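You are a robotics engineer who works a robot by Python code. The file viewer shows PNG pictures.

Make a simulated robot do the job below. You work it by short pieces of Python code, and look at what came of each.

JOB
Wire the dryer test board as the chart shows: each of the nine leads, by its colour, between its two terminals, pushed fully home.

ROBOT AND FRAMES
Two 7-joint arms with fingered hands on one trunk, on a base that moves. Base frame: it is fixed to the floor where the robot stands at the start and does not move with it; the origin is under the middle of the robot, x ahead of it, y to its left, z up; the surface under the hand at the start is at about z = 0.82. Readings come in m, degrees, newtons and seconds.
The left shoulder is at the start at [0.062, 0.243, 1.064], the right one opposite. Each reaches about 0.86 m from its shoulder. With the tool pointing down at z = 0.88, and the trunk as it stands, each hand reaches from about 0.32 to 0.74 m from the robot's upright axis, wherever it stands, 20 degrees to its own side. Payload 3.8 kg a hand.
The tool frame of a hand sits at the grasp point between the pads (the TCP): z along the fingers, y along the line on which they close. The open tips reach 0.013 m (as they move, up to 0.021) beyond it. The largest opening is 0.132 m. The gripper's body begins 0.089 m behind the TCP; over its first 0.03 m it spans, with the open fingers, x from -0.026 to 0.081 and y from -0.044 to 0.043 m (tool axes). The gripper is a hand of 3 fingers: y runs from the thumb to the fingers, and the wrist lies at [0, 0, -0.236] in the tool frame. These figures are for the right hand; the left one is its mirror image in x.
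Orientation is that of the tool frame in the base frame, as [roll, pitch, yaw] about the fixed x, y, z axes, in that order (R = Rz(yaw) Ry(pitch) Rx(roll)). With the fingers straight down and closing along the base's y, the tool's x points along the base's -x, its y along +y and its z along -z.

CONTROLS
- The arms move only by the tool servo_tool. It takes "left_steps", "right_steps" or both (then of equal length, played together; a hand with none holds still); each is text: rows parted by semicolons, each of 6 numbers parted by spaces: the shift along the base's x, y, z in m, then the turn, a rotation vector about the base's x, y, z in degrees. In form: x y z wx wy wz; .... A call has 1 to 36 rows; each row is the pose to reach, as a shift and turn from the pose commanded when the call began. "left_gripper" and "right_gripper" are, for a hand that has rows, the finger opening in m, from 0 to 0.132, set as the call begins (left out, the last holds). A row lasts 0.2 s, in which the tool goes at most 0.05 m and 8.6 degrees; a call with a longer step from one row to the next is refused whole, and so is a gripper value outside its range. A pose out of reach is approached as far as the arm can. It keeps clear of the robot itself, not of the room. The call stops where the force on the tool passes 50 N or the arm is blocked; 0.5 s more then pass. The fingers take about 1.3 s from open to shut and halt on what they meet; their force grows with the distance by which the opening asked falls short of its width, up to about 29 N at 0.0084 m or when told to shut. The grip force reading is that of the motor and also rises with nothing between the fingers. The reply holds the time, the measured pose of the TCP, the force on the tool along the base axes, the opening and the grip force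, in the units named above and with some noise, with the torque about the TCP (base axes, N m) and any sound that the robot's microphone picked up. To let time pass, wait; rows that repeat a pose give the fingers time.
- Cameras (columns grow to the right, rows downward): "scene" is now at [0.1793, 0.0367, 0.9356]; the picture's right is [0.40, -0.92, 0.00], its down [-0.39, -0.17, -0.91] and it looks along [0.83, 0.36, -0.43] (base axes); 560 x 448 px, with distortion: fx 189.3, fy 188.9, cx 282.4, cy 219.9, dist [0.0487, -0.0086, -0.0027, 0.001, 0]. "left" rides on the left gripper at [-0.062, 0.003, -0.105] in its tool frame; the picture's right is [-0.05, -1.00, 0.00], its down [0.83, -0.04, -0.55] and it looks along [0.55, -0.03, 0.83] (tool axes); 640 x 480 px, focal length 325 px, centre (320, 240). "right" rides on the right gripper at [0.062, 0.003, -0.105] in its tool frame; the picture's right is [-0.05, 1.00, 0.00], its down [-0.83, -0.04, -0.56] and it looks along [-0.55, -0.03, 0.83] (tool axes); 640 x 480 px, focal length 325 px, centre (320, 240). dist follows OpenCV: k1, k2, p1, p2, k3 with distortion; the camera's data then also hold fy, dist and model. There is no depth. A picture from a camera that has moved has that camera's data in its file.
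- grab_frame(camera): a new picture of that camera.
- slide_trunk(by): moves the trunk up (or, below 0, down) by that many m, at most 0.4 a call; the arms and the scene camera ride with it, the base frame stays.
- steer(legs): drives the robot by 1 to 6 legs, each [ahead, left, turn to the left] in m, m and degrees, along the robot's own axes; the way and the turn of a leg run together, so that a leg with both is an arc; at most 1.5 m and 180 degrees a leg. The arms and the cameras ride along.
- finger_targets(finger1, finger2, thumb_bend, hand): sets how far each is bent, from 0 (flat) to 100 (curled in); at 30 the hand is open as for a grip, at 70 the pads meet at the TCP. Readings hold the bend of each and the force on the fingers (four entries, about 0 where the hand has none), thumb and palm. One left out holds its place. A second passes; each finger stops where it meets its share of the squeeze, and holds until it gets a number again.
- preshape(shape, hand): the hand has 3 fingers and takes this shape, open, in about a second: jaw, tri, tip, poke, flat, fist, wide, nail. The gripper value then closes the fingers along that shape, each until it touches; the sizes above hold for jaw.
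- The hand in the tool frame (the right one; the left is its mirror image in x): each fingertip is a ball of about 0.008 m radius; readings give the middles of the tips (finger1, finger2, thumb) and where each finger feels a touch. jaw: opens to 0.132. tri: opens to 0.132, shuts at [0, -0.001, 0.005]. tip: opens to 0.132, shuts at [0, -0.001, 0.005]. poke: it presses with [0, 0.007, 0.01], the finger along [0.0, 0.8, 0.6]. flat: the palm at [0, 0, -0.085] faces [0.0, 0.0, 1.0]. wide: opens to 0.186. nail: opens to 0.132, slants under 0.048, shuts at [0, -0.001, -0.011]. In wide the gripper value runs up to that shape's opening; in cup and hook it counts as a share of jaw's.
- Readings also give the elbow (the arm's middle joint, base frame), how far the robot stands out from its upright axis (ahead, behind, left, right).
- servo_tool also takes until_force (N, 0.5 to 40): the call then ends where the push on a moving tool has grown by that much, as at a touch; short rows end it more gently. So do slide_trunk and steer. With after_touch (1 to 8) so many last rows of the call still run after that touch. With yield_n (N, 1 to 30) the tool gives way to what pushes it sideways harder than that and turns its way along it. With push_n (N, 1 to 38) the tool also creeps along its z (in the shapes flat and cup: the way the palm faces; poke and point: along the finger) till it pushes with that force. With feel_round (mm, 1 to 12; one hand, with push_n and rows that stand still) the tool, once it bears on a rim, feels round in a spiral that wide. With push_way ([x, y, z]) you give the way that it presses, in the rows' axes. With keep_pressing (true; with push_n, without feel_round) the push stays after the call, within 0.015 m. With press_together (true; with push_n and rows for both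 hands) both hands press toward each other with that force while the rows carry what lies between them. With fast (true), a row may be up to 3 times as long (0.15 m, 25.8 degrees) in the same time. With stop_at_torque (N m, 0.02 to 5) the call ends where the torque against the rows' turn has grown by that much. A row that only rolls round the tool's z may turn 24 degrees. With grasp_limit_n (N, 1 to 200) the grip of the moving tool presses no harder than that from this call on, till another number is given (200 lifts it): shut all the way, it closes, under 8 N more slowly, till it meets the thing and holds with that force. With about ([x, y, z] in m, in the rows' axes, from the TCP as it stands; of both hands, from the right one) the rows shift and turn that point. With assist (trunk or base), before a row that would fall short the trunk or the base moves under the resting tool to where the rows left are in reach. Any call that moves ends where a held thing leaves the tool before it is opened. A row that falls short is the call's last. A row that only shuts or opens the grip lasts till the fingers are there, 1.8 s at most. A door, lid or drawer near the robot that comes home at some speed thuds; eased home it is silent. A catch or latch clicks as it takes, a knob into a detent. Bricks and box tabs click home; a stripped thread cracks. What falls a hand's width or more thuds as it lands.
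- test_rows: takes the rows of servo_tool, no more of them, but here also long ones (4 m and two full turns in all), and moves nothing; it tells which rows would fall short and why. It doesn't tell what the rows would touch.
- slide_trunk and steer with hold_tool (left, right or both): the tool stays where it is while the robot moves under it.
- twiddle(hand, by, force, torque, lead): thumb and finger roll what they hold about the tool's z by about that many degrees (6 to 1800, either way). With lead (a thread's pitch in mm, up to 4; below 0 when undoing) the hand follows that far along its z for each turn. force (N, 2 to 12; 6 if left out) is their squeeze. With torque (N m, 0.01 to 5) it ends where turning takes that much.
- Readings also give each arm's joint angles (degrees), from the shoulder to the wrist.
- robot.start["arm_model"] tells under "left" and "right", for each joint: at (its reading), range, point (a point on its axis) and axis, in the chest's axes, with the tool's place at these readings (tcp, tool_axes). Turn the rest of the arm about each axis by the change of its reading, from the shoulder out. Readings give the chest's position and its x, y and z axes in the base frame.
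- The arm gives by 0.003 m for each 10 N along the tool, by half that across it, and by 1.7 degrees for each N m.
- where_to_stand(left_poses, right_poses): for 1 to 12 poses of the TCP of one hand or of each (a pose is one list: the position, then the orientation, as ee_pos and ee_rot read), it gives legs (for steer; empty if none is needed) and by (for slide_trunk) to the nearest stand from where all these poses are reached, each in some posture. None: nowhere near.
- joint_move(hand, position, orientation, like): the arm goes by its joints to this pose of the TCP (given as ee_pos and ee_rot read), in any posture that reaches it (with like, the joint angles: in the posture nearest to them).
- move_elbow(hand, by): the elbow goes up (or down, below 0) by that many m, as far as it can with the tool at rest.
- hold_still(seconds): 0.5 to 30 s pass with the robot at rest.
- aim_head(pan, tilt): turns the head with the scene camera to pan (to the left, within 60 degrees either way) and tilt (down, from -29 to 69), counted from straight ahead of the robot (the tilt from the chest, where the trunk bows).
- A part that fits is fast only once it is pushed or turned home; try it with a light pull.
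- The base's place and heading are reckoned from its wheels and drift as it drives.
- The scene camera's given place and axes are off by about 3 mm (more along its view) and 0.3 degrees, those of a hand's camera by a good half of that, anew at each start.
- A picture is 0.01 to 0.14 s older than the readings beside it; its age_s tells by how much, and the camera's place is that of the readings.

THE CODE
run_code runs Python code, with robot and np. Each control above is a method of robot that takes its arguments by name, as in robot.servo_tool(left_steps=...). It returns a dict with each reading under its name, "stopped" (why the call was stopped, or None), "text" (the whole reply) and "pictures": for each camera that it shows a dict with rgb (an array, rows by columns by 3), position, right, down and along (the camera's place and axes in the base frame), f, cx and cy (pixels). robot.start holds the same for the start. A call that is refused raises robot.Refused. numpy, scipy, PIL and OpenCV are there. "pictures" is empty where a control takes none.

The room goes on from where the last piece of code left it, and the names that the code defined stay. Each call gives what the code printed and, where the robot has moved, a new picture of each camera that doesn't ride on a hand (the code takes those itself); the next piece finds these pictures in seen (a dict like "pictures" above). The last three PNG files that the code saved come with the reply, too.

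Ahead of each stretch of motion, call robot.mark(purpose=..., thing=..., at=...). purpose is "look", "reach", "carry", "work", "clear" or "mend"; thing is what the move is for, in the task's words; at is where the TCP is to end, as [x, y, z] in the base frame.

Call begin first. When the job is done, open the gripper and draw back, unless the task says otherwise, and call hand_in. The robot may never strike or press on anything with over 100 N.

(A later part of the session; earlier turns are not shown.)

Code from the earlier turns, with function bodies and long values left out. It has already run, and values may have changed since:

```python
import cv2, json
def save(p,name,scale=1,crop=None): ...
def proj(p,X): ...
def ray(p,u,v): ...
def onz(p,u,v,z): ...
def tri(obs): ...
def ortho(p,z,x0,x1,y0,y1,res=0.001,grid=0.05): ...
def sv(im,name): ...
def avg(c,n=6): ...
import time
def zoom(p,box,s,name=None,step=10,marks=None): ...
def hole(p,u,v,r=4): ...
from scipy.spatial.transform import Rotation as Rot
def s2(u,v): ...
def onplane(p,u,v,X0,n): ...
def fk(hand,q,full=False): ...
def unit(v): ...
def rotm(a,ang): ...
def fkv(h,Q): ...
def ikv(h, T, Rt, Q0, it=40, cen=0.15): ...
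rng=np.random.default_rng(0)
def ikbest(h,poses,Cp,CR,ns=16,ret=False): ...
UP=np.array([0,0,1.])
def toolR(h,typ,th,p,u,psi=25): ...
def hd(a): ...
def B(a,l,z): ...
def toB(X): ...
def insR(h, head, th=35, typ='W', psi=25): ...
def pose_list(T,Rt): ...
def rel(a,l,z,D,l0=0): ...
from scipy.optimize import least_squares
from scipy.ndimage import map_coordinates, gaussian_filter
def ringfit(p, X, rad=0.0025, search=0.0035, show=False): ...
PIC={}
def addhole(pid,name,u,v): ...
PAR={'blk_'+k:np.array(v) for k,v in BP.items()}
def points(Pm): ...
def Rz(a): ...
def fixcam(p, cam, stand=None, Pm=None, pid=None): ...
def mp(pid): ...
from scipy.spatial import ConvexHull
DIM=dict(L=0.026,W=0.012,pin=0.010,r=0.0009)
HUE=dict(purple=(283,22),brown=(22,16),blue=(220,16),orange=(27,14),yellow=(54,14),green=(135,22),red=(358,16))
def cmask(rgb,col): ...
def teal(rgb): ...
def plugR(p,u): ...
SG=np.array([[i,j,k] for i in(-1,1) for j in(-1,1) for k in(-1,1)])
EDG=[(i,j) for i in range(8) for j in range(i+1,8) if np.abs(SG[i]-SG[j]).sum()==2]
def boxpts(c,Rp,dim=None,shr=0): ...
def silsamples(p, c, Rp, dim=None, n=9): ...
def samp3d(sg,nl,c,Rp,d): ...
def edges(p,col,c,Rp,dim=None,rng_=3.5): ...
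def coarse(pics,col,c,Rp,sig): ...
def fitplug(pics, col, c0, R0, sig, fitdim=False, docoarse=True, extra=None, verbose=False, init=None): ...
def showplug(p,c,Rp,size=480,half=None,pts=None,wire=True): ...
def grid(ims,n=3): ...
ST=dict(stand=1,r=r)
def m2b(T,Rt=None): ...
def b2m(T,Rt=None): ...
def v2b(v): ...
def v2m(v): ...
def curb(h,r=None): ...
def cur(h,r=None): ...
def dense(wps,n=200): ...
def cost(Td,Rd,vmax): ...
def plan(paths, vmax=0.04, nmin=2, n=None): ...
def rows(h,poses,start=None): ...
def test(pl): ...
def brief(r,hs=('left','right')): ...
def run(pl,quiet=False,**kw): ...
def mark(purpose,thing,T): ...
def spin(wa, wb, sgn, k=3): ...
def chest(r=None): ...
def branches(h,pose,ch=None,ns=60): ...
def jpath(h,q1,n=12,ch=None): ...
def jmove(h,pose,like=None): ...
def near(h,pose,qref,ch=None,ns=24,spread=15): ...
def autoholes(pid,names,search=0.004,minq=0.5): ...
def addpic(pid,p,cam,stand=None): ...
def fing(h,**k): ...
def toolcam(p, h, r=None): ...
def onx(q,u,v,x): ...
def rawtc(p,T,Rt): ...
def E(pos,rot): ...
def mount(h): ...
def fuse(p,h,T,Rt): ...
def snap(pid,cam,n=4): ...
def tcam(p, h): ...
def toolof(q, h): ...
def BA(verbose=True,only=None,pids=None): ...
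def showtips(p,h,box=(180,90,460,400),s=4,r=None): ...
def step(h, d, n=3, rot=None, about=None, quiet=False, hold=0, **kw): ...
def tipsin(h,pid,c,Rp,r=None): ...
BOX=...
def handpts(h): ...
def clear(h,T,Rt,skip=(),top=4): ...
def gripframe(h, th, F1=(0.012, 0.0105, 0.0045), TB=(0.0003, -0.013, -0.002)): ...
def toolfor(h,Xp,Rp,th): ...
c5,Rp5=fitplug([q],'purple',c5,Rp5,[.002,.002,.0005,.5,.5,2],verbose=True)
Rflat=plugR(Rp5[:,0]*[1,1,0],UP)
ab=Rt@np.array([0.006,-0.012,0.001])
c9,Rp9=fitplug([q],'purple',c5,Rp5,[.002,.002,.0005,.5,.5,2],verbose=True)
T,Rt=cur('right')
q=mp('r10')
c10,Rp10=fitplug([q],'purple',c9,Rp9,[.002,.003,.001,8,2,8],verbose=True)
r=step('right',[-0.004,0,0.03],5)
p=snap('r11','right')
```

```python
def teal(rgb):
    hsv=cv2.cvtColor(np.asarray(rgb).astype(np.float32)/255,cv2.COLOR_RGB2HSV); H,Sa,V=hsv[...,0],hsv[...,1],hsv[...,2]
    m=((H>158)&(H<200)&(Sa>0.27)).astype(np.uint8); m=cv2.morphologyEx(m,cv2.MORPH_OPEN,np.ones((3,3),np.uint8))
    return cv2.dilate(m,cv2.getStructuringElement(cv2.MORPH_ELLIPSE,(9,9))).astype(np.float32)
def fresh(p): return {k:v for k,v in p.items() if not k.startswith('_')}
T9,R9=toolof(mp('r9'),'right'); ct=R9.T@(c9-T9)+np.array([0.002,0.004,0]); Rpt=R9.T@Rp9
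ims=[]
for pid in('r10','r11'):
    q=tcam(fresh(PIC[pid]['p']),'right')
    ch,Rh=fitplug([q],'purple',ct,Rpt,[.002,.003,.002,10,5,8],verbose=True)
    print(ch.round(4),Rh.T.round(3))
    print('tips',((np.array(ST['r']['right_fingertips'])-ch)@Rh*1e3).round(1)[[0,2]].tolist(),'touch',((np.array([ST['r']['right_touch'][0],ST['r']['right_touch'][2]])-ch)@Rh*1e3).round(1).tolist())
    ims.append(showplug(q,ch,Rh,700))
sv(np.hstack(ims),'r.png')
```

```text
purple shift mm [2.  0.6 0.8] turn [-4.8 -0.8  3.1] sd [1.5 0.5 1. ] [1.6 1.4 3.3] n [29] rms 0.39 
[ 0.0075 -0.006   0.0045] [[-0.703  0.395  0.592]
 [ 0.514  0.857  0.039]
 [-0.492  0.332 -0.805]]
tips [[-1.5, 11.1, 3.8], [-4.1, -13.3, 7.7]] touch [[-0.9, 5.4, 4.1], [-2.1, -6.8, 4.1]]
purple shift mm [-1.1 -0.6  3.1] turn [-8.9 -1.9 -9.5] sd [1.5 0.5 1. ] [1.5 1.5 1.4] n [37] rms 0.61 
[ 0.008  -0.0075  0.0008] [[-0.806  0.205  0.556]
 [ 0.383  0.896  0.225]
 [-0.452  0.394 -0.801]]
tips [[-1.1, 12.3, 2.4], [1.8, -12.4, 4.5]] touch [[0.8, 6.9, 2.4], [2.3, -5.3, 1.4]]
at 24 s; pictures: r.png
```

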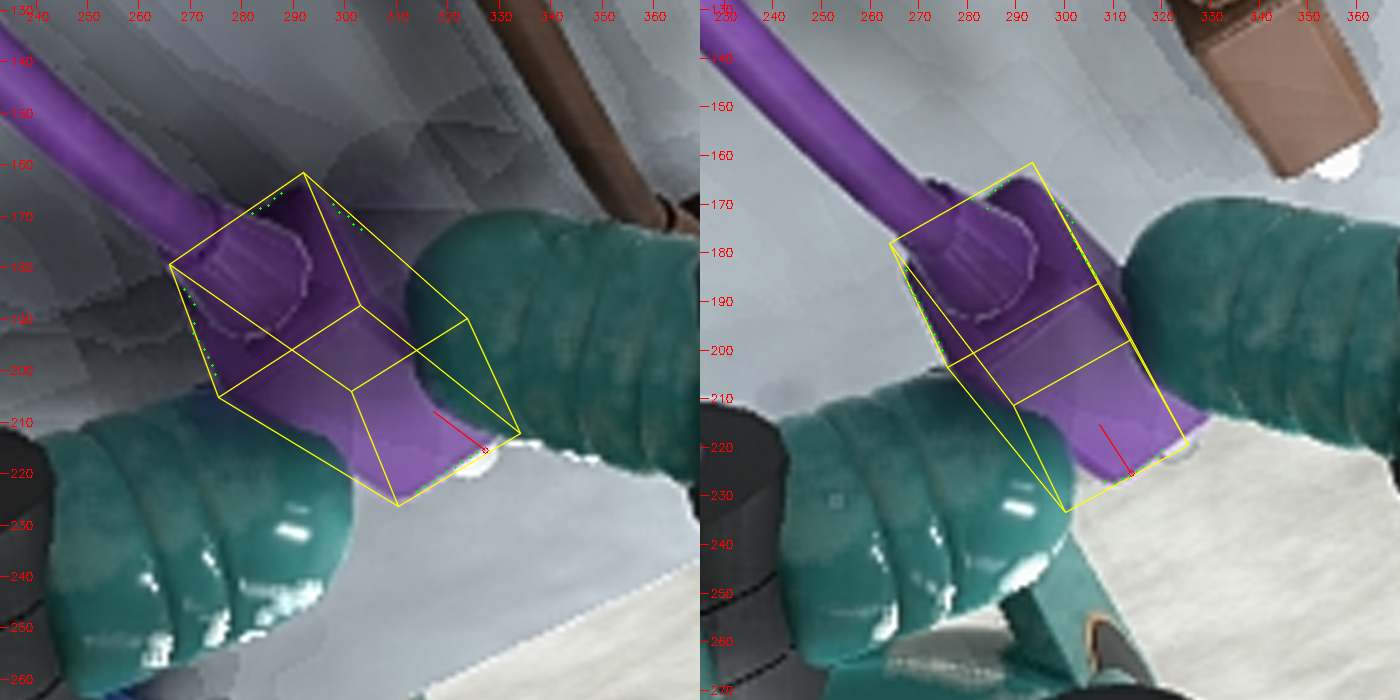

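```python
DIM.update(cr0=0.0037,cr1=0.0022,cl=0.008)
CIR=np.array([[0,np.cos(t),np.sin(t)] for t in np.linspace(0,2*np.pi,20,endpoint=False)])
def sdpoly(uv,Q):
    hv=uv[ConvexHull(uv).vertices]; a=hv; e=np.roll(hv,-1,0)-a; d=Q[:,None]-a[None]
    t=np.clip((d*e).sum(2)/(e*e).sum(1),0,1); dist=np.linalg.norm(d-t[...,None]*e,axis=2).min(1)
    ins=((e[:,0]*d[...,1]-e[:,1]*d[...,0])>=0).all(1); return np.where(ins,-dist,dist)
def sdplug(p,c,Rp,Q,d=None,parts=False):
    d=d or DIM; z=(c-p['position'])@p['along']; sc=p['f']/np.linalg.norm(c-p['position'])*(np.linalg.norm(c-p['position'])/z)**1.5
    b=sdpoly(proj(p,boxpts(c,Rp,d,d['r'])),Q)-d['r']*sc
    cone=np.vstack([CIR*d['cr0']-[d['L']/2,0,0],CIR*d['cr1']-[d['L']/2+d['cl'],0,0]])
    k=sdpoly(proj(p,c+cone@Rp.T),Q)
    if parts:
        w=np.vstack([CIR*0.002-[d['L']/2+d['cl'],0,0],CIR*0.009-[d['L']/2+d['cl']+0.02,0,0]])
        pin=np.vstack([CIR*0.0027+[d['L']/2,0,0],CIR*0.0025+[d['L']/2+d['pin'],0,0]])
        return b,k,sdpoly(proj(p,c+w@Rp.T),Q),sdpoly(proj(p,c+pin@Rp.T),Q)
    return np.minimum(b,k)
def contour(p,col,c,Rp,mask=None):
    rgb=np.asarray(p['rgb']); m=cmask(rgb,col) if mask is None else mask; t=teal(rgb) if p.get('occl',True) else np.zeros(m.shape)
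    if 'hide' in p: t=np.maximum(t,p['hide'])
    uv=proj(p,boxpts(c,Rp)); sz=np.ptp(uv,axis=0).max(); lo=np.maximum((uv.min(0)-0.55*sz-3).astype(int),0); hi=(uv.max(0)+0.55*sz+4).astype(int)
    sub=(gaussian_filter(m,0.5)[lo[1]:hi[1],lo[0]:hi[0]]>0.5).astype(np.uint8)
    if sub.size==0 or sub.sum()<10: return np.zeros((0,2))
    if sz>30: sub=cv2.morphologyEx(sub,cv2.MORPH_CLOSE,np.ones((3,3),np.uint8))
    cs=cv2.findContours(sub,cv2.RETR_EXTERNAL,cv2.CHAIN_APPROX_NONE)[0]; amax=max(cv2.contourArea(k) for k in cs)
    Q=np.vstack([k[:,0] for k in cs if cv2.contourArea(k)>=0.2*amax]); Q=Q[(Q>0).all(1)&(Q[:,0]<sub.shape[1]-1)&(Q[:,1]<sub.shape[0]-1)]
    fill=np.zeros_like(sub); cv2.drawContours(fill,cs,-1,1,-1); g=gaussian_filter(fill.astype(float),1.3); gy,gx=np.gradient(g)
    nn=-np.stack([gx[Q[:,1],Q[:,0]],gy[Q[:,1],Q[:,0]]],1); nn/=np.linalg.norm(nn,axis=1,keepdims=True)+1e-9; Q=Q+lo
    k=t[Q[:,1],Q[:,0]]<0.5; Q=Q[k].astype(float); nn=nn[k]
    ts=np.arange(-3.5,3.51,0.25); G=Q[:,None]+ts[None,:,None]*nn[:,None]; f32=rgb.astype(np.float32)
    pr=np.stack([map_coordinates(f32[...,k],[G[...,1],G[...,0]],order=1,mode='nearest') for k in range(3)],-1)
    ci=pr[:,2:7].mean(1); cO=pr[:,-6:-1].mean(1); dv=ci-cO; n2=(dv*dv).sum(1)
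    tt=np.clip(((pr-cO[:,None])*dv[:,None]).sum(2)/(n2[:,None]+1e-6),0,1)[:,6:-5]; s=ts[6]-0.125+tt.sum(1)*0.25
    return (Q+s[:,None]*nn)[n2>300]
def fit2(pics,col,c0,R0,sig,extra=None,init=None,starts=8,fitdim=(),verbose=True,Qs=None):
    sig=np.array(sig,float); ci,Ri=init or (c0,R0); Qs=Qs or [contour(p,col,ci,Ri) for p in pics]; nd=len(fitdim)
    def mk(x): return c0+R0@x[:3],R0@Rot.from_rotvec(np.radians(x[3:6])).as_matrix(),dict(DIM,**{k:DIM[k]+x[6+i] for i,k in enumerate(fitdim)})
    def sel(x,lim):
        c,Rp,d=mk(x); out=[]
        for p,Q in zip(pics,Qs):
            if not len(Q): out.append(Q); continue
            b,k,w,pin=sdplug(p,c,Rp,Q,d,True); s=np.minimum(b,k)
            out.append(Q[(np.abs(s)<lim)&~((w<1.5)&(b>-3))&~((pin<1.0)&(b<-0.7))])
        return out
    def res(x,S):
        c,Rp,d=mk(x); r=[x[:6]/sig,x[6:]/0.002]
        if extra: r.append(extra(c,Rp))
        for p,Q in zip(pics,S):
            if len(Q): r.append(sdplug(p,c,Rp,Q,d)/1.0)
        return np.concatenate(r)
    xi=np.r_[R0.T@(ci-c0),np.degrees(Rot.from_matrix(R0.T@Ri).as_rotvec()),np.zeros(nd)]; xs=np.r_[[1e-3]*3,[2]*3,[1e-3]*nd]; best=None
    S0=[Q[::2] for Q in sel(xi,14)]
    for k in range(starts):
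        x=xi.copy()
        if k: x[:6]+=rng.normal(0,0.6,6)*np.minimum(sig,np.r_[[.004]*3,[12]*3])
        s=least_squares(res,x,args=(S0,),x_scale=xs,loss='cauchy',f_scale=1.5,max_nfev=25)
        if best is None or s.cost<best.cost: best=s
    x=best.x
    for lim in(4,2):
        S_=sel(x,lim); s=least_squares(res,x,args=(S_,),x_scale=xs,loss='soft_l1',f_scale=0.7,max_nfev=25); x=s.x
    c,Rp,d=mk(x); cov=np.linalg.pinv(s.jac.T@s.jac); sd=np.sqrt(np.diag(cov)); n=sum(len(Q) for Q in S_)
    for p,Q in zip(pics,S_): p['_e']=Q
    if verbose: print(col,'shift',(x[:3]*1e3).round(1),'turn',x[3:6].round(1),'sd',(sd[:3]*1e3).round(1),sd[3:6].round(1),'n',[(len(a),len(b)) for a,b in zip(S_,Qs)],'rms',round(float(np.sqrt((s.fun[-n:]**2).mean())),2) if n else None,{k:round(d[k]*1e3,2) for k in fitdim})
    return c,Rp
def showplug(p,c,Rp,size=480,half=None,pts=None,wire=True,gam=0.8):
    uv=proj(p,boxpts(c,Rp)); cen=proj(p,c); half=half or int(max(np.ptp(uv,axis=0).max()*0.9,16))
    x0,y0=int(cen[0]-half),int(cen[1]-half); s=size/(2*half)
    im=zoom(dict(rgb=255*(np.asarray(p['rgb'])/255.)**gam),(x0,y0,x0+2*half,y0+2*half),s,step=10 if s>4 else 20); im=cv2.resize(im,(size,size))
    f=lambda q:(int(round((q[0]-x0)*s)),int(round((q[1]-y0)*s)))
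    if wire:
        e=Rp.T@(p['position']-c); hf=np.array([DIM['L'],DIM['W'],DIM['W']])/2
        for i,j in EDG:
            if any(SG[i][k]==SG[j][k] and SG[i][k]*e[k]>hf[k] for k in range(3)): cv2.line(im,f(uv[i]),f(uv[j]),(255,255,0),1,cv2.LINE_AA)
        b=proj(p,c+Rp[:,0]*(DIM['L']/2+DIM['pin']-0.0022)); cv2.circle(im,f(b),int(s*p['f']*0.0022/((c-p['position'])@p['along']+0.02)),(255,0,0),1,cv2.LINE_AA)
        cv2.polylines(im,[np.array([f(a) for a in proj(p,c+(CIR*DIM['cr0']-[DIM['L']/2,0,0])@Rp.T)])],True,(0,255,255),1,cv2.LINE_AA)
        for e in p.get('_e',[]): cv2.circle(im,f(e),1,(0,255,0),-1)
    for X in (pts if pts is not None else []): cv2.drawMarker(im,f(proj(p,X)),(255,0,255),cv2.MARKER_CROSS,11,1)
    return im
ims=[]
for pid in('r4','r8'):
    q=fresh(mp(pid)); a,b=fit2([q],'purple',c5,Rp5,[.002,.002,.0004,.5,.5,3],fitdim=('L','W','r','cr0','cr1'),starts=2); ims.append(showplug(q,a,b,600))
def pinchprior(r,h):
    tp=r.get(h+'_touch'); A,Bt=np.array(tp[0]),np.array(tp[2])
    def ex(c,Rp):
        a=Rp.T@(A-c); b=Rp.T@(Bt-c); return np.array([(a[1]+b[1])/2/0.001])
    return ex
for pid in('r10','r11'):
    q=tcam(fresh(PIC[pid]['p']),'right')
    ch,Rh=fit2([q],'purple',ct,Rpt,[.002,.003,.002,10,6,8],extra=pinchprior(ST['r'],'right'))
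    print(ch.round(4),Rh.T.round(3).tolist())
    print('tips',((np.array(ST['r']['right_fingertips'])-ch)@Rh*1e3).round(1)[[0,2]].tolist(),'touch',((np.array([ST['r']['right_touch'][0],ST['r']['right_touch'][2]])-ch)@Rh*1e3).round(1).tolist())
    ims.append(showplug(q,ch,Rh,600))
sv(grid(ims,2),'r.png')
```

```text
purple shift [0.7 0.1 0. ] turn [-0.1 -0.   0.1] sd [0.5 0.1 0.4] [0.5 0.5 0.4] n [(131, 222)] rms 0.44 {'L': np.float64(25.64), 'W': np.float64(11.54), 'r': np.float64(1.6), 'cr0': np.float64(4.17), 'cr1': np.float64(1.91)}
purple shift [-0.1 -0.  -0. ] turn [-0.4  0.1 -0. ] sd [0.6 0.2 0.4] [0.7 0.5 0.4] n [(143, 232)] rms 0.24 {'L': np.float64(25.39), 'W': np.float64(11.23), 'r': np.float64(0.91), 'cr0': np.float64(3.76), 'cr1': np.float64(2.29)}
purple shift [1.8 0.5 0.8] turn [-5.3 -1.1  2.9] sd [1.  0.3 0.6] [1.3 1.  0.7] n [(80, 177)] rms 0.44 {}
[ 0.0077 -0.0062  0.0044] [[-0.708, 0.393, 0.587], [0.516, 0.855, 0.05], [-0.483, 0.338, -0.808]]
tips [[-1.3, 11.2, 3.9], [-3.8, -13.3, 7.6]] touch [[-0.6, 5.5, 4.2], [-1.8, -6.8, 4.1]]
purple shift [0.1 0.1 2.4] turn [-10.1  -0.8  -3.2] sd [1.2 0.4 0.8] [1.2 1.3 1.2] n [(78, 187)] rms 0.72 {}
[ 0.0078 -0.0067  0.0021] [[-0.754, 0.298, 0.586], [0.479, 0.86, 0.179], [-0.45, 0.415, -0.791]]
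tips [[-0.9, 11.4, 3.3], [-0.8, -13.4, 4.8]] touch [[0.4, 5.8, 3.1], [0.5, -6.4, 1.9]]
at 24 s; pictures: r.png
```

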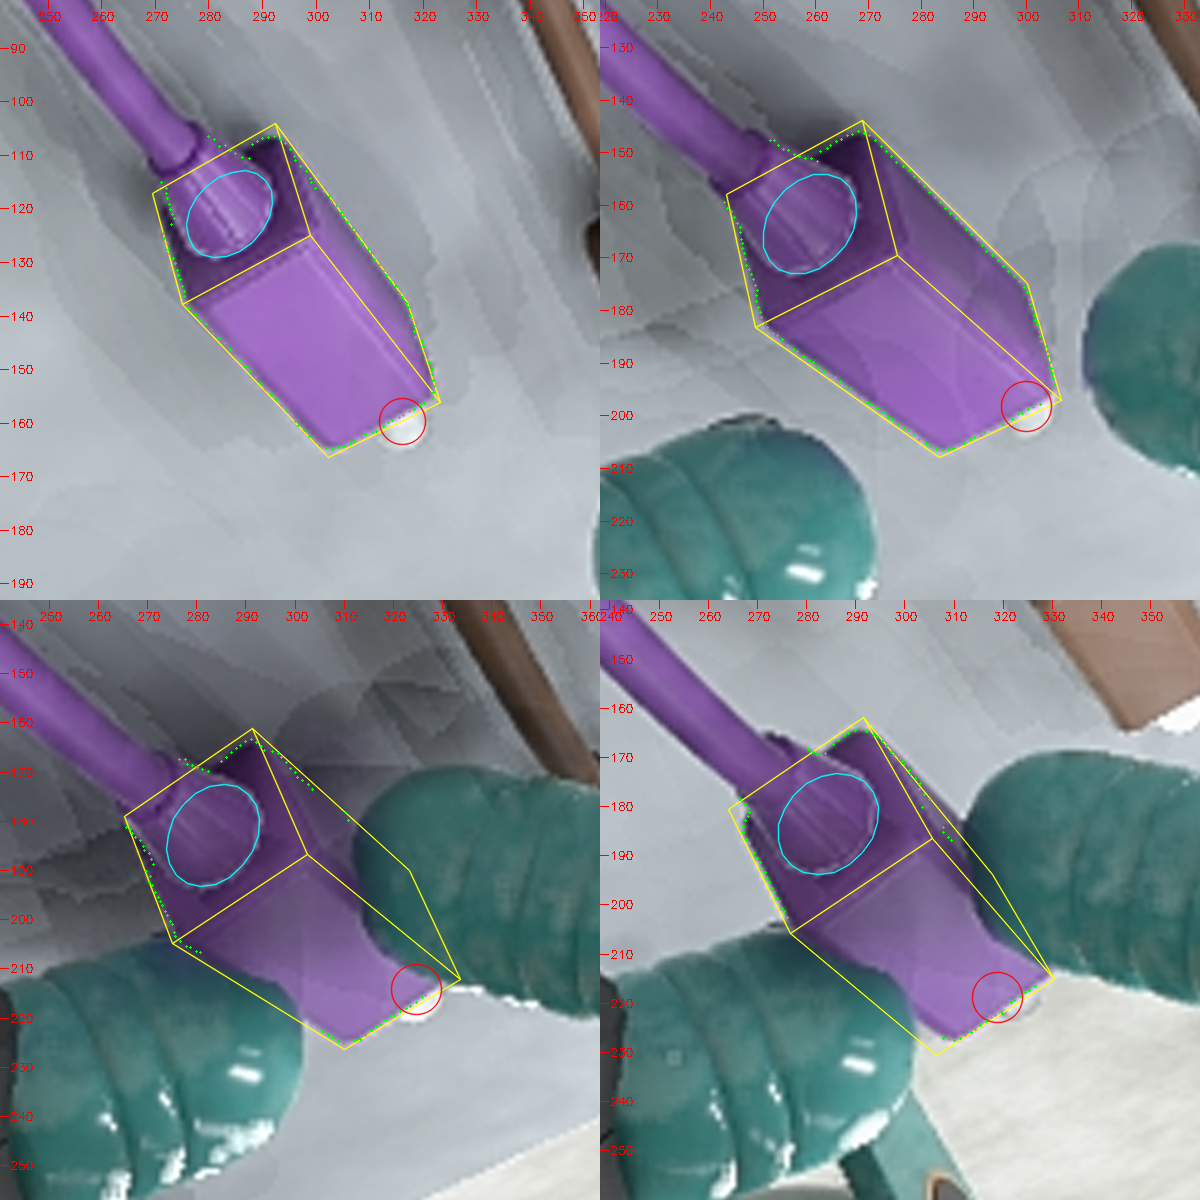

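```python
def teal(rgb):
    hsv=cv2.cvtColor(np.asarray(rgb).astype(np.float32)/255,cv2.COLOR_RGB2HSV); H,Sa,V=hsv[...,0],hsv[...,1],hsv[...,2]
    m=((H>158)&(H<200)&(Sa>0.27)).astype(np.uint8); m=cv2.morphologyEx(m,cv2.MORPH_OPEN,np.ones((3,3),np.uint8))
    return cv2.dilate(m,cv2.getStructuringElement(cv2.MORPH_ELLIPSE,(7,7))).astype(np.float32)
S0_=dict(purple=0.14,blue=0.36,brown=0.17,orange=0.25,yellow=0.25,green=0.25,red=0.22)
HUE['purple']=(280,28)
def cmask(rgb,col):
    hsv=cv2.cvtColor(np.asarray(rgb).astype(np.float32)/255,cv2.COLOR_RGB2HSV); H,Sa,V=hsv[...,0],hsv[...,1],hsv[...,2]
    if col=='black': return np.clip((0.30-V)/0.08,0,1)*np.clip((0.45-Sa)/0.15,0,1)
    if col=='white': return np.clip((V-0.74)/0.06,0,1)*np.clip((0.16-Sa)/0.06,0,1)
    h0,w=HUE[col]; dh=np.abs((H-h0+180)%360-180)
    return np.clip((w+6-dh)/8,0,1)*np.clip((Sa-S0_[col])/0.12,0,1)*np.clip((V-0.08)/0.05,0,1)
r=fing('right',finger1=90,thumb_bend=85)
p=snap('r12','right'); q=tcam(fresh(p),'right')
ch,Rh=fit2([q],'purple',np.array([0.0077,-0.0062,0.0044]),plugR([-0.708,0.393,0.587],[-0.483,0.338,-0.808]),[.002,.003,.002,10,6,8])
print(ch.round(4),Rh.T.round(3).tolist())
sv(np.hstack([cv2.resize(showtips(p,'right',(200,100,420,320),3),(660,660)),showplug(q,ch,Rh,660)]),'r.png')
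```

```text
t 25.2 stopped: None {}
  right map [ 0.0321 -0.3279  0.8682] z [-0.59 -0.03 -0.81] F [ 0.3  0.3 -0.4] gap 0.0084 grip 12.9 bend [71.0, 100.0, 67.0] ff [13.1, 0.0, 0.0, 0.0, 13.3, 0.0]
     tips [[0.0111, 0.0079, 0.002], [-0.0123, -0.0214, -0.0432], [-0.0007, -0.0122, 0.0013]] q [122.2, 82.6, -106.3, 102.4, 123.4, -98.1, 154.8] {'right_touch': [[0.0091, 0.0035, 0.0032], None, [0.004, -0.0068, 0.0017]]}
purple shift [1.5 4.6 0.1] turn [5.8 0.7 3.5] sd [1.1 0.3 0.7] [1.6 1.2 0.8] n [(78, 185)] rms 0.21 {}
[ 0.009  -0.0017  0.0054] [[-0.67, 0.441, 0.596], [0.506, 0.86, -0.068], [-0.543, 0.256, -0.8]]
at 25 s; pictures: scene, r.png
```

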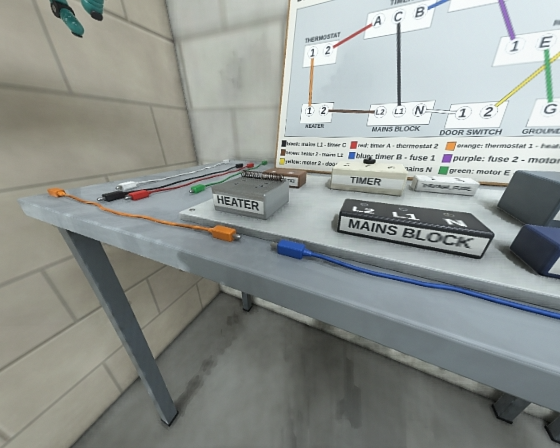

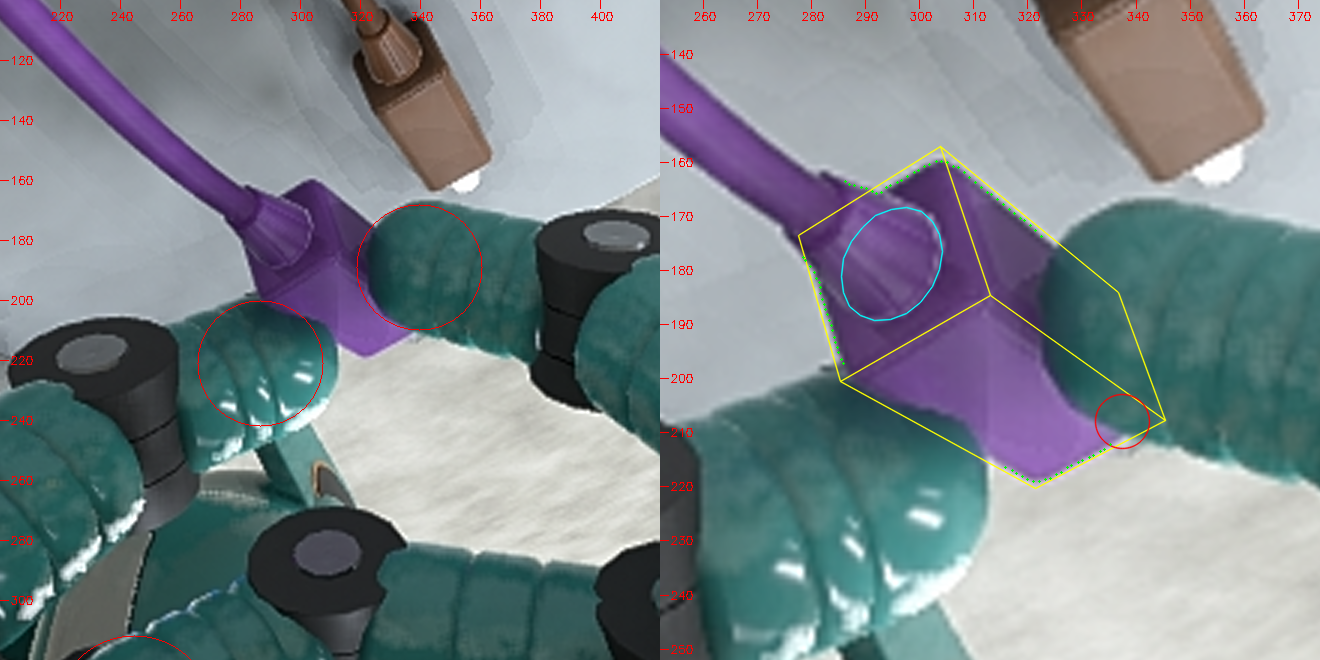

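```python
def handpts(h):
    s=1 if h=='right' else -1; P_=[]
    def cap(a,b,r0,r1,name,n=4):
        for t in np.linspace(0,1,n): P_.append((*(np.array(a)*(1-t)+np.array(b)*t),r0*(1-t)+r1*t,name))
    cap((.012,.008,.002),(.012,.027,-.015),.0075,.010,'f1'); cap((.012,.027,-.015),(.012,.041,-.047),.011,.013,'f1m'); cap((.012,.041,-.047),(.012,.03,-.09),.014,.015,'f1p')
    cap((0,-.012,.001),(0,-.030,-.016),.0084,.010,'th'); cap((0,-.030,-.016),(0,-.045,-.047),.012,.014,'thm'); cap((0,-.045,-.047),(0,-.03,-.09),.015,.016,'thp')
    cap((-.012,-.021,-.043),(-.012,-.002,-.029),.008,.011,'f2'); cap((-.012,-.002,-.029),(-.012,.029,-.043),.011,.014,'f2m'); cap((-.012,.029,-.043),(-.012,.03,-.09),.014,.015,'f2p')
    for x in(-.026,0,.028):
        for y in(-.044,-.022,0,.022,.044):
            for z in(-.089,-.114,-.138): P_.append((x,y,z,.001,'palm'))
    for x in(.05,.081):
        for y in(-.025,0,.028):
            for z in(-.089,-.125): P_.append((x,y,z,.001,'cam'))
    cap((0,0,-.165),(0,0,-.24),.042,.05,'wrist')
    A=np.array([p[:4] for p in P_],float); A[:,0]*=s
    return A[:,:3],A[:,3],[p[4] for p in P_]
HP={h:handpts(h) for h in('left','right')}
def clear(h,T,Rt,skip=(),top=3):
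    X,rad,nm=HP[h]; W=X@Rt.T+T; out={}
    for k,b in BOX.items():
        if k in skip: continue
        lo=np.array(b[0::2]); hi=np.array(b[1::2]); d=np.maximum(lo-W,W-hi); sd=np.linalg.norm(np.maximum(d,0),axis=1)+np.minimum(d.max(1),0)-rad
        for i in np.argsort(sd)[:12]: out.setdefault(k+'/'+nm[i],round(float(sd[i])*1e3))
    return sorted(out.items(),key=lambda kv:kv[1])[:top]
def gripframe(h,th,F1=(.012,.008,.002),TB=(0,-.012,.001)):
    s=np.array([1 if h=='right' else -1,1,1]); F1=np.array(F1)*s; TB=np.array(TB)*s; n=unit(F1-TB)
    z=unit(np.array([0,0,1.])-n*n[2]); m=np.cross(n,z); m*=np.sign(m[0]*s[0]); t=np.radians(th)
    return (F1+TB)/2,plugR(np.sin(t)*z-np.cos(t)*m,-np.cos(t)*z-np.sin(t)*m)
def nominal(h,th=38,a0=0.017,u0=0.0):
    pin,G=gripframe(h,th); return pin+G[:,0]*(a0-DIM['L']/2)-G[:,2]*u0,G
HELD={'right':(ch,Rh)}
def standR(head): return plugR(-UP,-hd(head))
def holdpose(h,c,Rp,held=None):
    ct,Gt=held or HELD[h]; Rt=Rp@Gt.T; return np.asarray(c)-Rt@ct,Rt
def seat(sock): return points(PAR)[sock]+[0,0,DIM['L']/2]
def survey(h,sock,held,heads,qref=None):
    for hdg in heads:
        ps=holdpose(h,seat(sock),standR(hdg),held); b=branches(h,ps,ns=30)
        print(h,sock,hdg,clear(h,*ps),[x and (x[0],x[1]) for x in b])
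survey('right','m1',HELD['right'],[20,40,60,80])
survey('left','f2',nominal('left'),[-10,-25,-40,-55])
survey('right','f2',HELD['right'],[0,15,75,90])
survey('left','m1',nominal('left'),[-40,-60,-80])
```

```text
right m1 20 [('motor/f2m', 0), ('motor/f2p', 0), ('motor/f1m', 3)] [(4, [-49, 132, 64, 139, -157, 47, 40]), (4, [-33, 137, 46, 140, 18, -44, -129])]
right m1 40 [('motor/f2m', 0), ('motor/f2p', 0), ('motor/f1m', 3)] [(7, [47, 80, -20, 137, -118, 46, -32]), (12, [-21, 134, 29, 132, -4, -14, -124])]
right m1 60 [('motor/f2m', 0), ('motor/f2p', 0), ('motor/f1m', 3)] [(21, [44, 71, -10, 123, -87, 55, -76]), (20, [55, 86, -30, 124, 103, -38, 100])]
right m1 80 [('motor/f2m', 0), ('motor/f2p', 0), ('motor/f1m', 3)] [(36, [55, 70, -18, 107, -66, 67, -106]), (36, [53, 62, -10, 107, 107, -75, 77])]
left f2 -10 [('fuse/th', 8), ('fuse/f1m', 9), ('fuse/f1', 9)] [(27, [126, 26, -100, 97, -137, 74, 47]), (40, [128, 26, -101, 97, 44, -73, -132])]
left f2 -25 [('fuse/th', 8), ('fuse/f1m', 9), ('fuse/f1', 9)] [(20, [123, 35, -98, 103, -143, 62, 36]), (37, [133, 32, -110, 103, 39, -55, -133])]
left f2 -40 [('fuse/f2m', 6), ('fuse/f2p', 6), ('fuse/th', 8)] [(20, [110, 42, -85, 104, -143, 52, 11]), (32, [134, 38, -115, 104, 32, -37, -139])]
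left f2 -55 [('fuse/f2m', 6), ('fuse/f2p', 6), ('timer/f2p', 6)] [(35, [98, 44, -69, 101, -129, 44, -24]), (23, [138, 40, -124, 100, 17, -16, -132])]
right f2 0 [('motor/f2p', -7), ('motor/f1p', -2), ('motor/palm', 0)] [(12, [109, 59, -89, 123, -152, 76, 43]), (21, [123, 57, -106, 123, 30, -70, -126])]
right f2 15 [('motor/f2p', -11), ('motor/palm', -4), ('fuse/f1', 5)] [(13, [83, 63, -60, 124, -151, 65, 12]), (20, [124, 66, -111, 124, 23, -51, -134])]
right f2 75 [('fuse/f1', 5), ('fuse/th', 5), ('fuse/f1m', 8)] [(56, [83, 66, -54, 88, -58, 52, -113]), (54, [74, 59, -37, 87, 110, -61, 72])]
right f2 90 [('fuse/f1', 5), ('fuse/th', 5), ('fuse/f1m', 10)] [(40, [88, 59, -55, 71, -50, 69, -131]), (41, [84, 56, -46, 71, 122, -74, 52])]
left m1 -40 [('motor/th', 8), ('motor/f1', 9), ('motor/f2m', 10)] [(20, [122, 34, -90, 117, -144, 66, 31]), (26, [134, 33, -102, 117, 37, -58, -137])]
left m1 -60 [('motor/th', 8), ('motor/f1', 9), ('motor/f1m', 11)] [(28, [99, 39, -67, 116, -136, 57, -12]), (26, [144, 37, -118, 116, 22, -28, -133])]
left m1 -80 [('motor/th', 8), ('motor/f1m', 9), ('motor/f1', 9)] [(37, [84, 33, -45, 106, -114, 61, -60]), (37, [83, 32, -44, 106, 66, -62, 120])]
at 25 s; pictures: none, as the robot has not moved
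```

```python
def plugpose(h):
    T,Rt=cur(h); ct,Gt=HELD[h]; return T+Rt@ct,Rt@Gt
def blend(Ra,Rb,t): return Rot.from_rotvec(Rot.from_matrix(Rb@Ra.T).as_rotvec()*t).as_matrix()@Ra
c0,R0=plugpose('right'); Rf=standR(75)
wr=[holdpose('right',[0.035,-0.32,0.98],blend(R0,Rf,0.35)),holdpose('right',[0.06,-0.31,1.16],blend(R0,Rf,0.8)),holdpose('right',[0.085,-0.23,1.24],blend(R0,Rf,0.97)),holdpose('right',[0.11,-0.09,1.25],Rf)]
wl=[holdpose('left',[0.09,0.09,1.02],standR(-70),nominal('left'))]
pl=plan({'right':wr,'left':wl},vmax=0.028); print(len(pl['right']),test(pl))
print([clear('right',*p_,top=1) for p_ in pl['right'][::4]])
```

```text
23 every row is in reach
left fingertips at the last pose, as now bent (base frame): [[0.491, 0.359, 1.015], [0.427, 0.367, 1.047], [0.439, 0.321, 1.036]]
right fingertips at the last pose, as now bent (base frame): [[0.515, 0.162, 1.249], [0.474, 0.126, 1.274], [0.492, 0.164, 1.251]]
[[('table/f1', 41)], [('motor/thm', 121)], [('motor/f1', 199)], [('chart/cam', 263)], [('chart/cam', 255)], [('chart/f1p', 238)]]
at 25 s; pictures: scene
```

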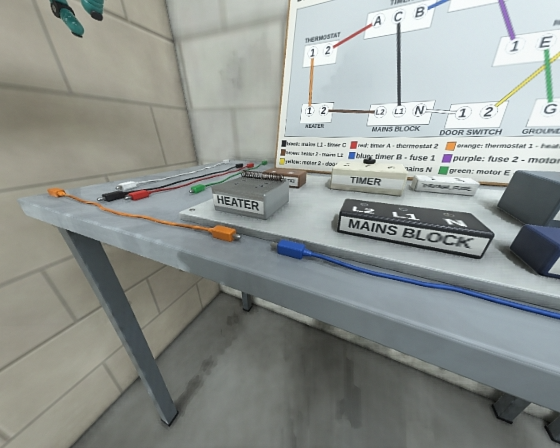

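```python
mark('look','purple lead',cur('right')[0])
r=robot.aim_head(pan=-8,tilt=8); ST['r']=r
mark('carry','purple lead',wr[-1][0])
wl1=dense([cur('left')]+wl); wl1=[(wl1[0][120],wl1[1][120].as_matrix())]
pl=plan({'right':wr[:2],'left':wl1},vmax=0.028)
r=run(pl)
pr=snap('r13','right'); ps=snap('s13','scene')
sv(np.hstack([cv2.resize(pr['rgb'],(800,600)),cv2.resize(ps['rgb'],(750,600))]),'r.png')
q=tcam(fresh(pr),'right'); ch,Rh=fit2([q],'purple',*HELD['right'],[.002,.002,.002,6,15,6]); sv(showplug(q,ch,Rh,500),'f.png')
```

```text
t 29.8 stopped: None {"left joints allow a turn about the tool's z of": [110.0, -230.0], "right joints allow a turn about the tool's z of": [70.0, -260.0]}
  >> left joints allow a turn about the tool's z of: [110.0, -230.0]
  >> right joints allow a turn about the tool's z of: [70.0, -260.0]
  right map [ 0.0525 -0.3179  1.1595] z [ 0.11  0.61 -0.78] F [0.4 0.2 0.3] gap 0.0083 grip 13.1 bend [71.0, 100.0, 67.0] ff [12.7, 0.0, 0.1, 0.1, 12.8, 0.1]
     tips [[0.0111, 0.0079, 0.002], [-0.0123, -0.0214, -0.0432], [-0.0007, -0.0122, 0.0013]] q [139.1, 111.2, -76.7, 99.5, 143.6, -96.1, 94.2] {'right_touch': [[0.0089, 0.0045, 0.0032], None, [0.0042, -0.007, 0.0026]]}
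  left map [0.0671 0.2148 1.0334] z [ 0.27 -0.45 -0.85] F [ 0.2 -0.1  0.4] gap 0.0518 grip 0.0 bend [60.0, 100.0, 41.0] ff [0.0, 0.0, 0.0, 0.0, 0.0, 0.1]
     tips [[-0.0125, 0.0256, 0.0059], [0.0122, -0.0216, -0.0442], [0.0002, -0.0407, 0.0001]] q [8.8, 111.9, 43.4, 124.9, -55.4, 65.4, -62.0] {}
   off target mm [-0.3 -0.1 -0.3] deg 0.14
   off target mm [ 0.8 -0.2  1.1] deg 0.06
purple shift [ 0.5 -0.  -0.4] turn [ 0.4 -2.1  0.5] sd [0.8 0.3 0.5] [1.5 1.  0.9] n [(81, 190)] rms 0.39 {}
at 30 s; pictures: scene, r.png, f.png
```

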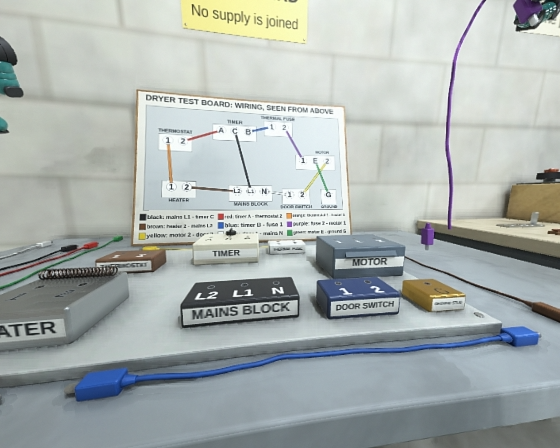

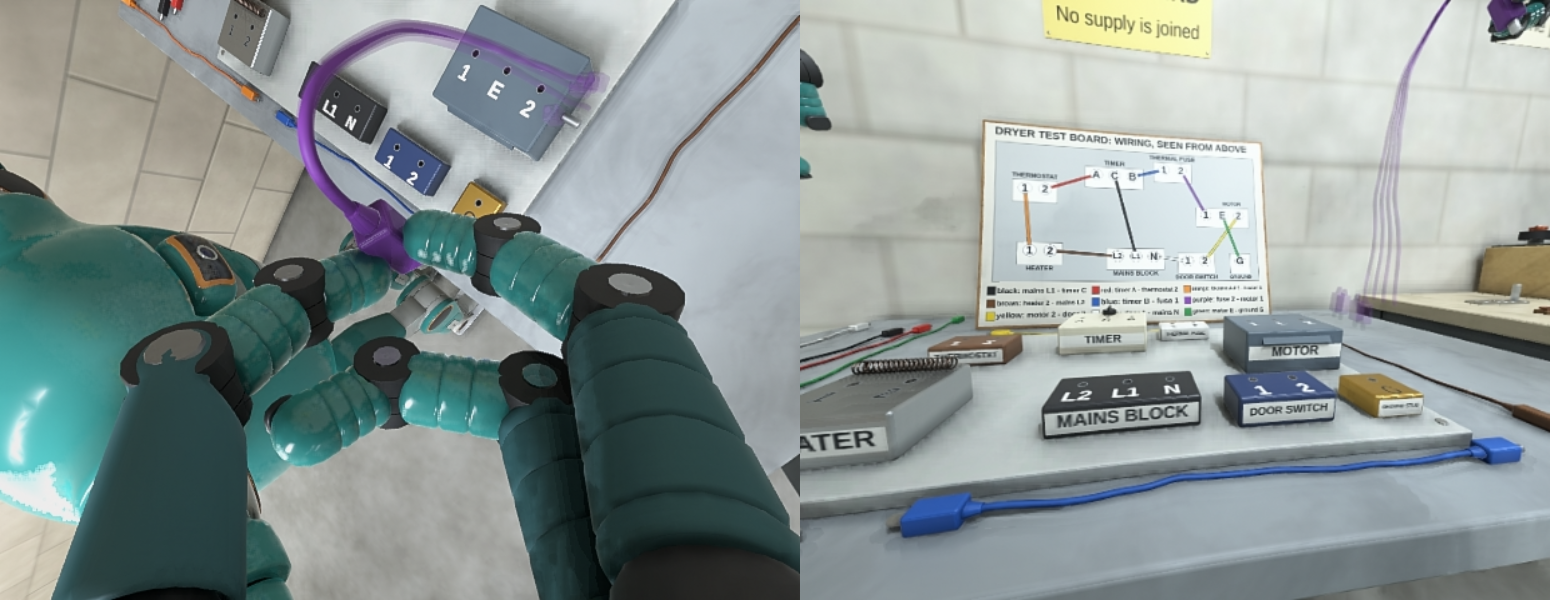

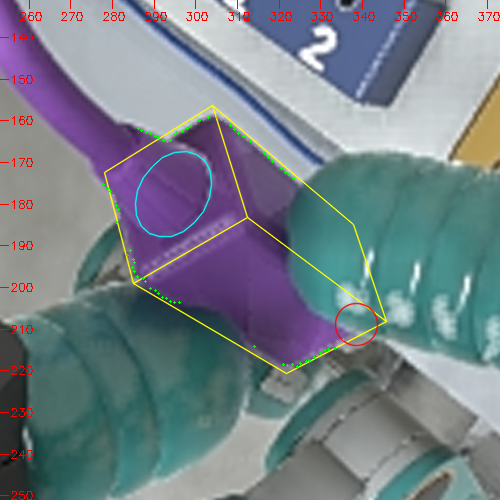

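```python
HELD['right']=(ch,Rh)
wr=[holdpose('right',[0.085,-0.24,1.225],blend(R0,Rf,0.95)),holdpose('right',[0.11,-0.12,1.25],Rf)]
wl=[holdpose('left',[0.10,0.075,1.0],standR(-75),nominal('left'))]
pl=plan({'right':wr,'left':wl},n=14); tx=test(pl); print(tx[:120])
if 'short' not in tx:
    r=run(pl)
    fr=[]
    for i in range(3):
        fr.append({c_:robot.grab_frame(camera=c_)['pictures'][c_] for c_ in('left','scene')}); time.sleep(0.25)
    sv(np.vstack([np.hstack([cv2.resize(f['left']['rgb'],(520,390)) for f in fr]),np.hstack([cv2.resize(f['scene']['rgb'],(520,416)) for f in fr])]),'r.png')
```

```text
every row is in reach
left fingertips at the last pose, as now bent (base frame): [[0.502, 0.343, 0.994], [0.439, 0.357,
t 35.7 stopped: None {"left joints allow a turn about the tool's z of": [80.0, -330.0], "right joints allow a turn about the tool's z of": [80.0, -290.0]}
  >> left joints allow a turn about the tool's z of: [80.0, -330.0]
  >> right joints allow a turn about the tool's z of: [80.0, -290.0]
  right map [ 0.103  -0.1295  1.2466] z [ 0.14  0.81 -0.57] F [-0.2  0.2 -0.1] gap 0.0083 grip 12.6 bend [71.0, 100.0, 67.0] ff [12.4, 0.0, 0.1, 0.0, 12.5, 0.0]
     tips [[0.0111, 0.0079, 0.002], [-0.0123, -0.0214, -0.0432], [-0.0007, -0.0122, 0.0013]] q [142.3, 90.9, -73.3, 99.0, 148.7, -70.3, 94.0] {'right_touch': [[0.0081, 0.004, 0.0025], None, [0.0039, -0.0071, 0.002]]}
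  left map [0.0974 0.0801 0.9994] z [ 0.25 -0.75 -0.62] F [ 0.   0.3 -0.5] gap 0.0518 grip 0.0 bend [60.0, 100.0, 41.0] ff [0.0, 0.0, 0.1, 0.0, 0.0, 0.1]
     tips [[-0.0125, 0.0256, 0.0059], [0.0122, -0.0216, -0.0442], [0.0002, -0.0407, 0.0001]] q [-16.5, 128.9, 49.3, 125.6, -34.9, 23.7, -99.2] {}
   off target mm [-1.9 -0.6 -0. ] deg 0.31
   off target mm [ 0.   0.7 -0.9] deg 0.24
at 37 s; pictures: scene, r.png
```

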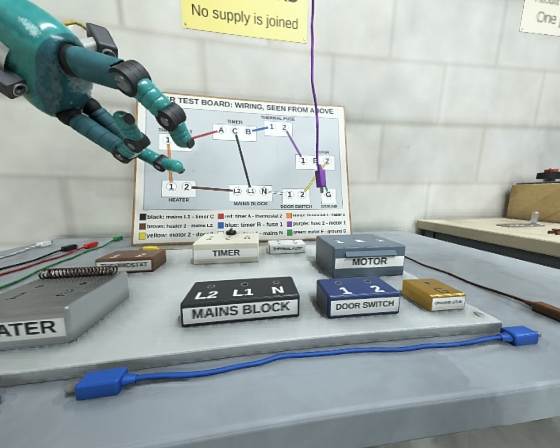

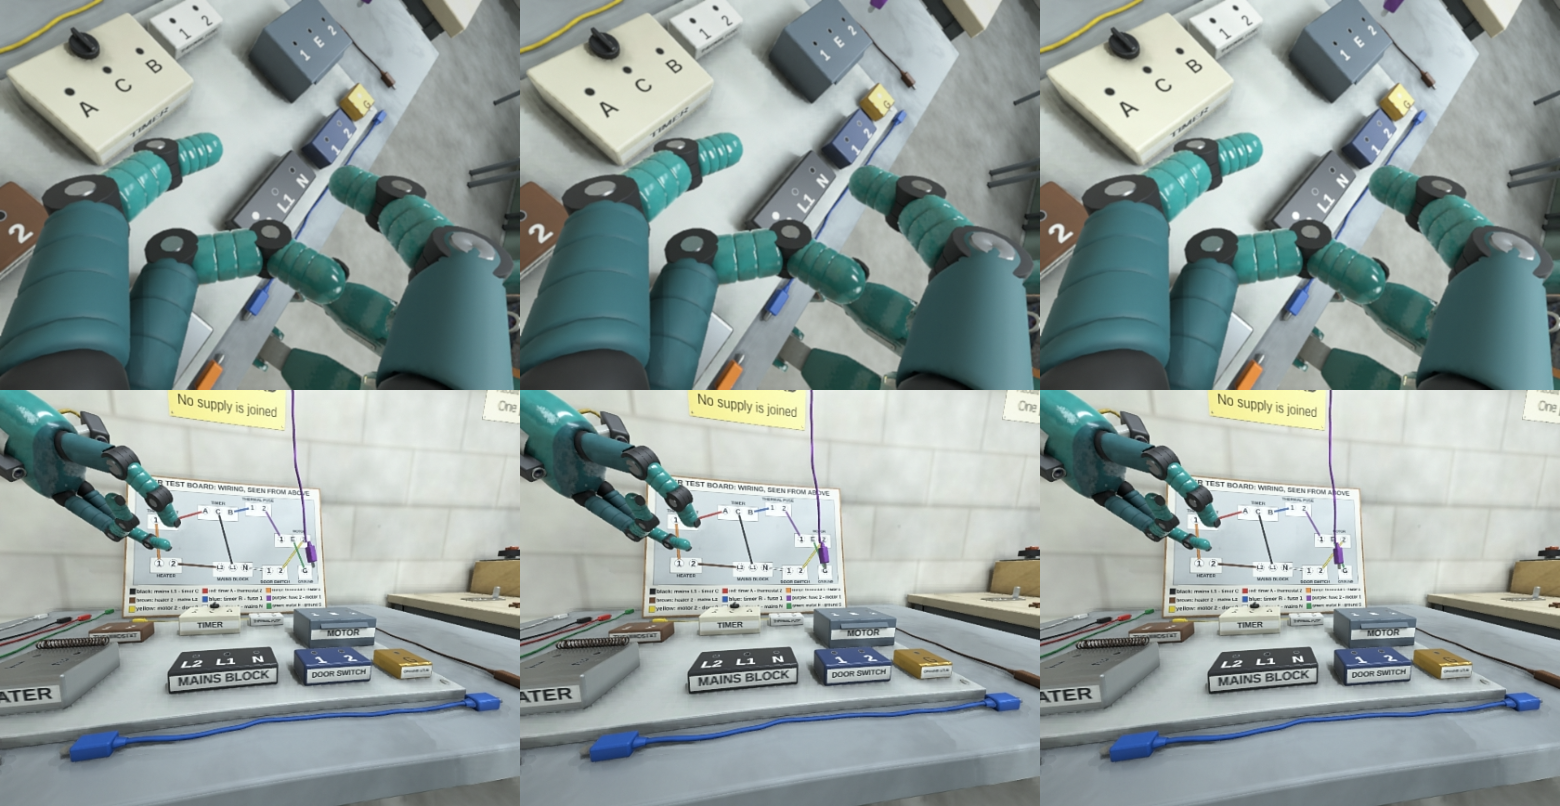

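```python
def blob(p,col,uv,rad=25):
    m=cmask(p['rgb'],col); m=cv2.morphologyEx((m>0.5).astype(np.uint8),cv2.MORPH_OPEN,np.ones((4,4),np.uint8))
    n,lab,stt,cen=cv2.connectedComponentsWithStats(m); best=None
    for i in range(1,n):
        if np.hypot(*(cen[i]-uv))<rad and (best is None or stt[i,4]>stt[best,4]): best=i
    return None if best is None else cen[best].round(1)
for i in range(10):
    g=robot.grab_frame(camera='scene'); print(blob(g['pictures']['scene'],'purple',np.array([322,178])),end=' '); time.sleep(0.12)
fr={c_:robot.grab_frame(camera=c_)['pictures'][c_] for c_ in('left','right','scene')}
sv(np.hstack([fr['left']['rgb'],fr['right']['rgb']]),'r.png'); zoom(fr['scene'],(270,130,370,220),6,'s.png')
```

```text
[307.3 178.8] [307.3 178.5] [307.2 178.5] [307.3 178.5] [307.2 178.5] [307.2 178.5] [307.3 178.5] [307.3 178.5] [307.3 178.5] [307.3 178.5]
at 39 s; pictures: r.png, s.png
```

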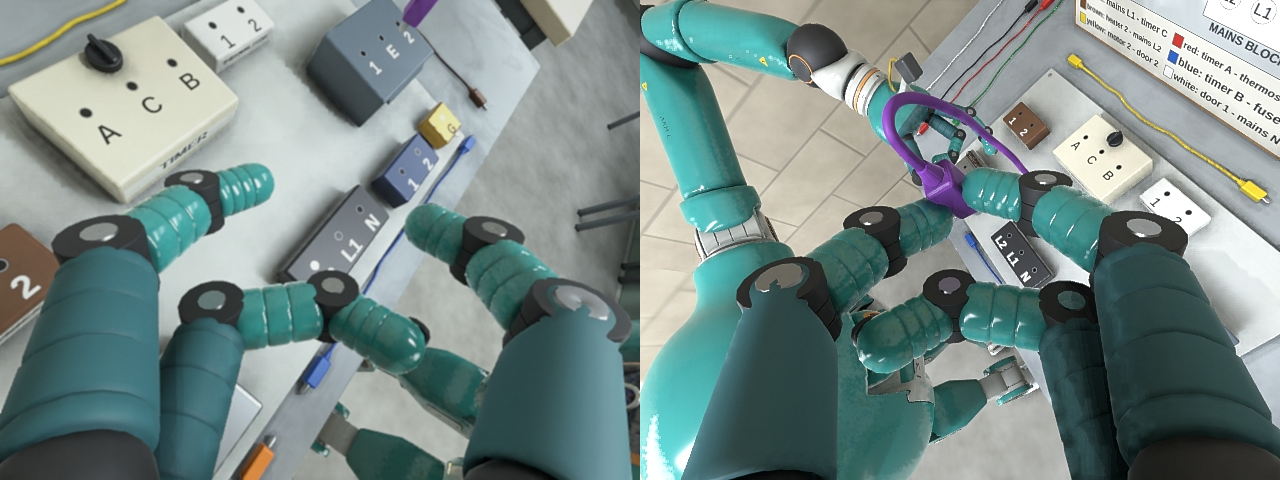

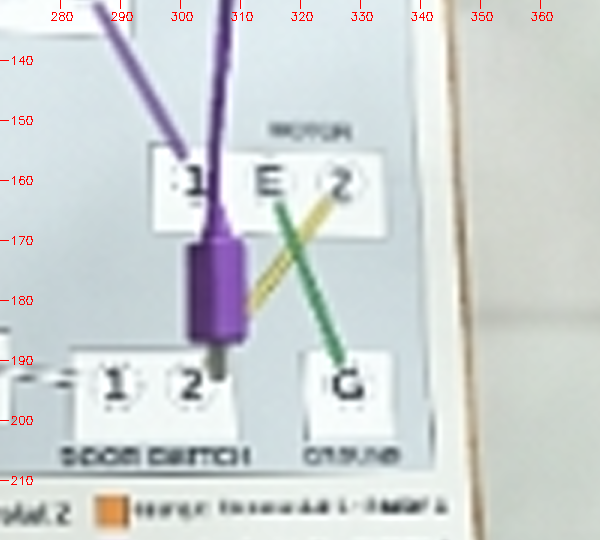

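```python
def track(col,uv,n=40,cam='scene',dt=0.0):
    out=[];t0=time.time()
    for i in range(n):
        g=robot.grab_frame(camera=cam); b=blob(g['pictures'][cam],col,np.array(uv),40); out.append((round(time.time()-t0,2),None if b is None else b.tolist()))
        if len(out)>4 and out[-1][1]==out[-2][1]==out[-3][1] and time.time()-t0>3: break
        time.sleep(dt)
    return out
mark('carry','purple lead',cur('right')[0])
r=robot.hold_still(seconds=2); ST['r']=r
print(track('purple',[315,178]))
```

```text
[(1.51, [305.8, 178.4]), (2.26, [306.0, 178.5]), (2.9, [306.0, 178.5]), (3.48, [306.0, 178.5]), (4.05, [305.8, 178.4]), (4.61, [306.0, 178.5]), (5.15, [305.9, 178.4]), (5.71, [306.0, 178.5]), (6.24, [306.0, 178.6]), (6.75, [305.9, 178.2]), (7.59, [306.0, 178.5]), (8.42, [306.0, 178.5]), (8.93, [305.8, 178.5]), (9.41, [306.0, 178.2]), (9.91, [306.0, 178.5]), (10.4, [306.0, 178.5]), (10.89, [306.0, 178.5])]
at 41 s; pictures: scene
```

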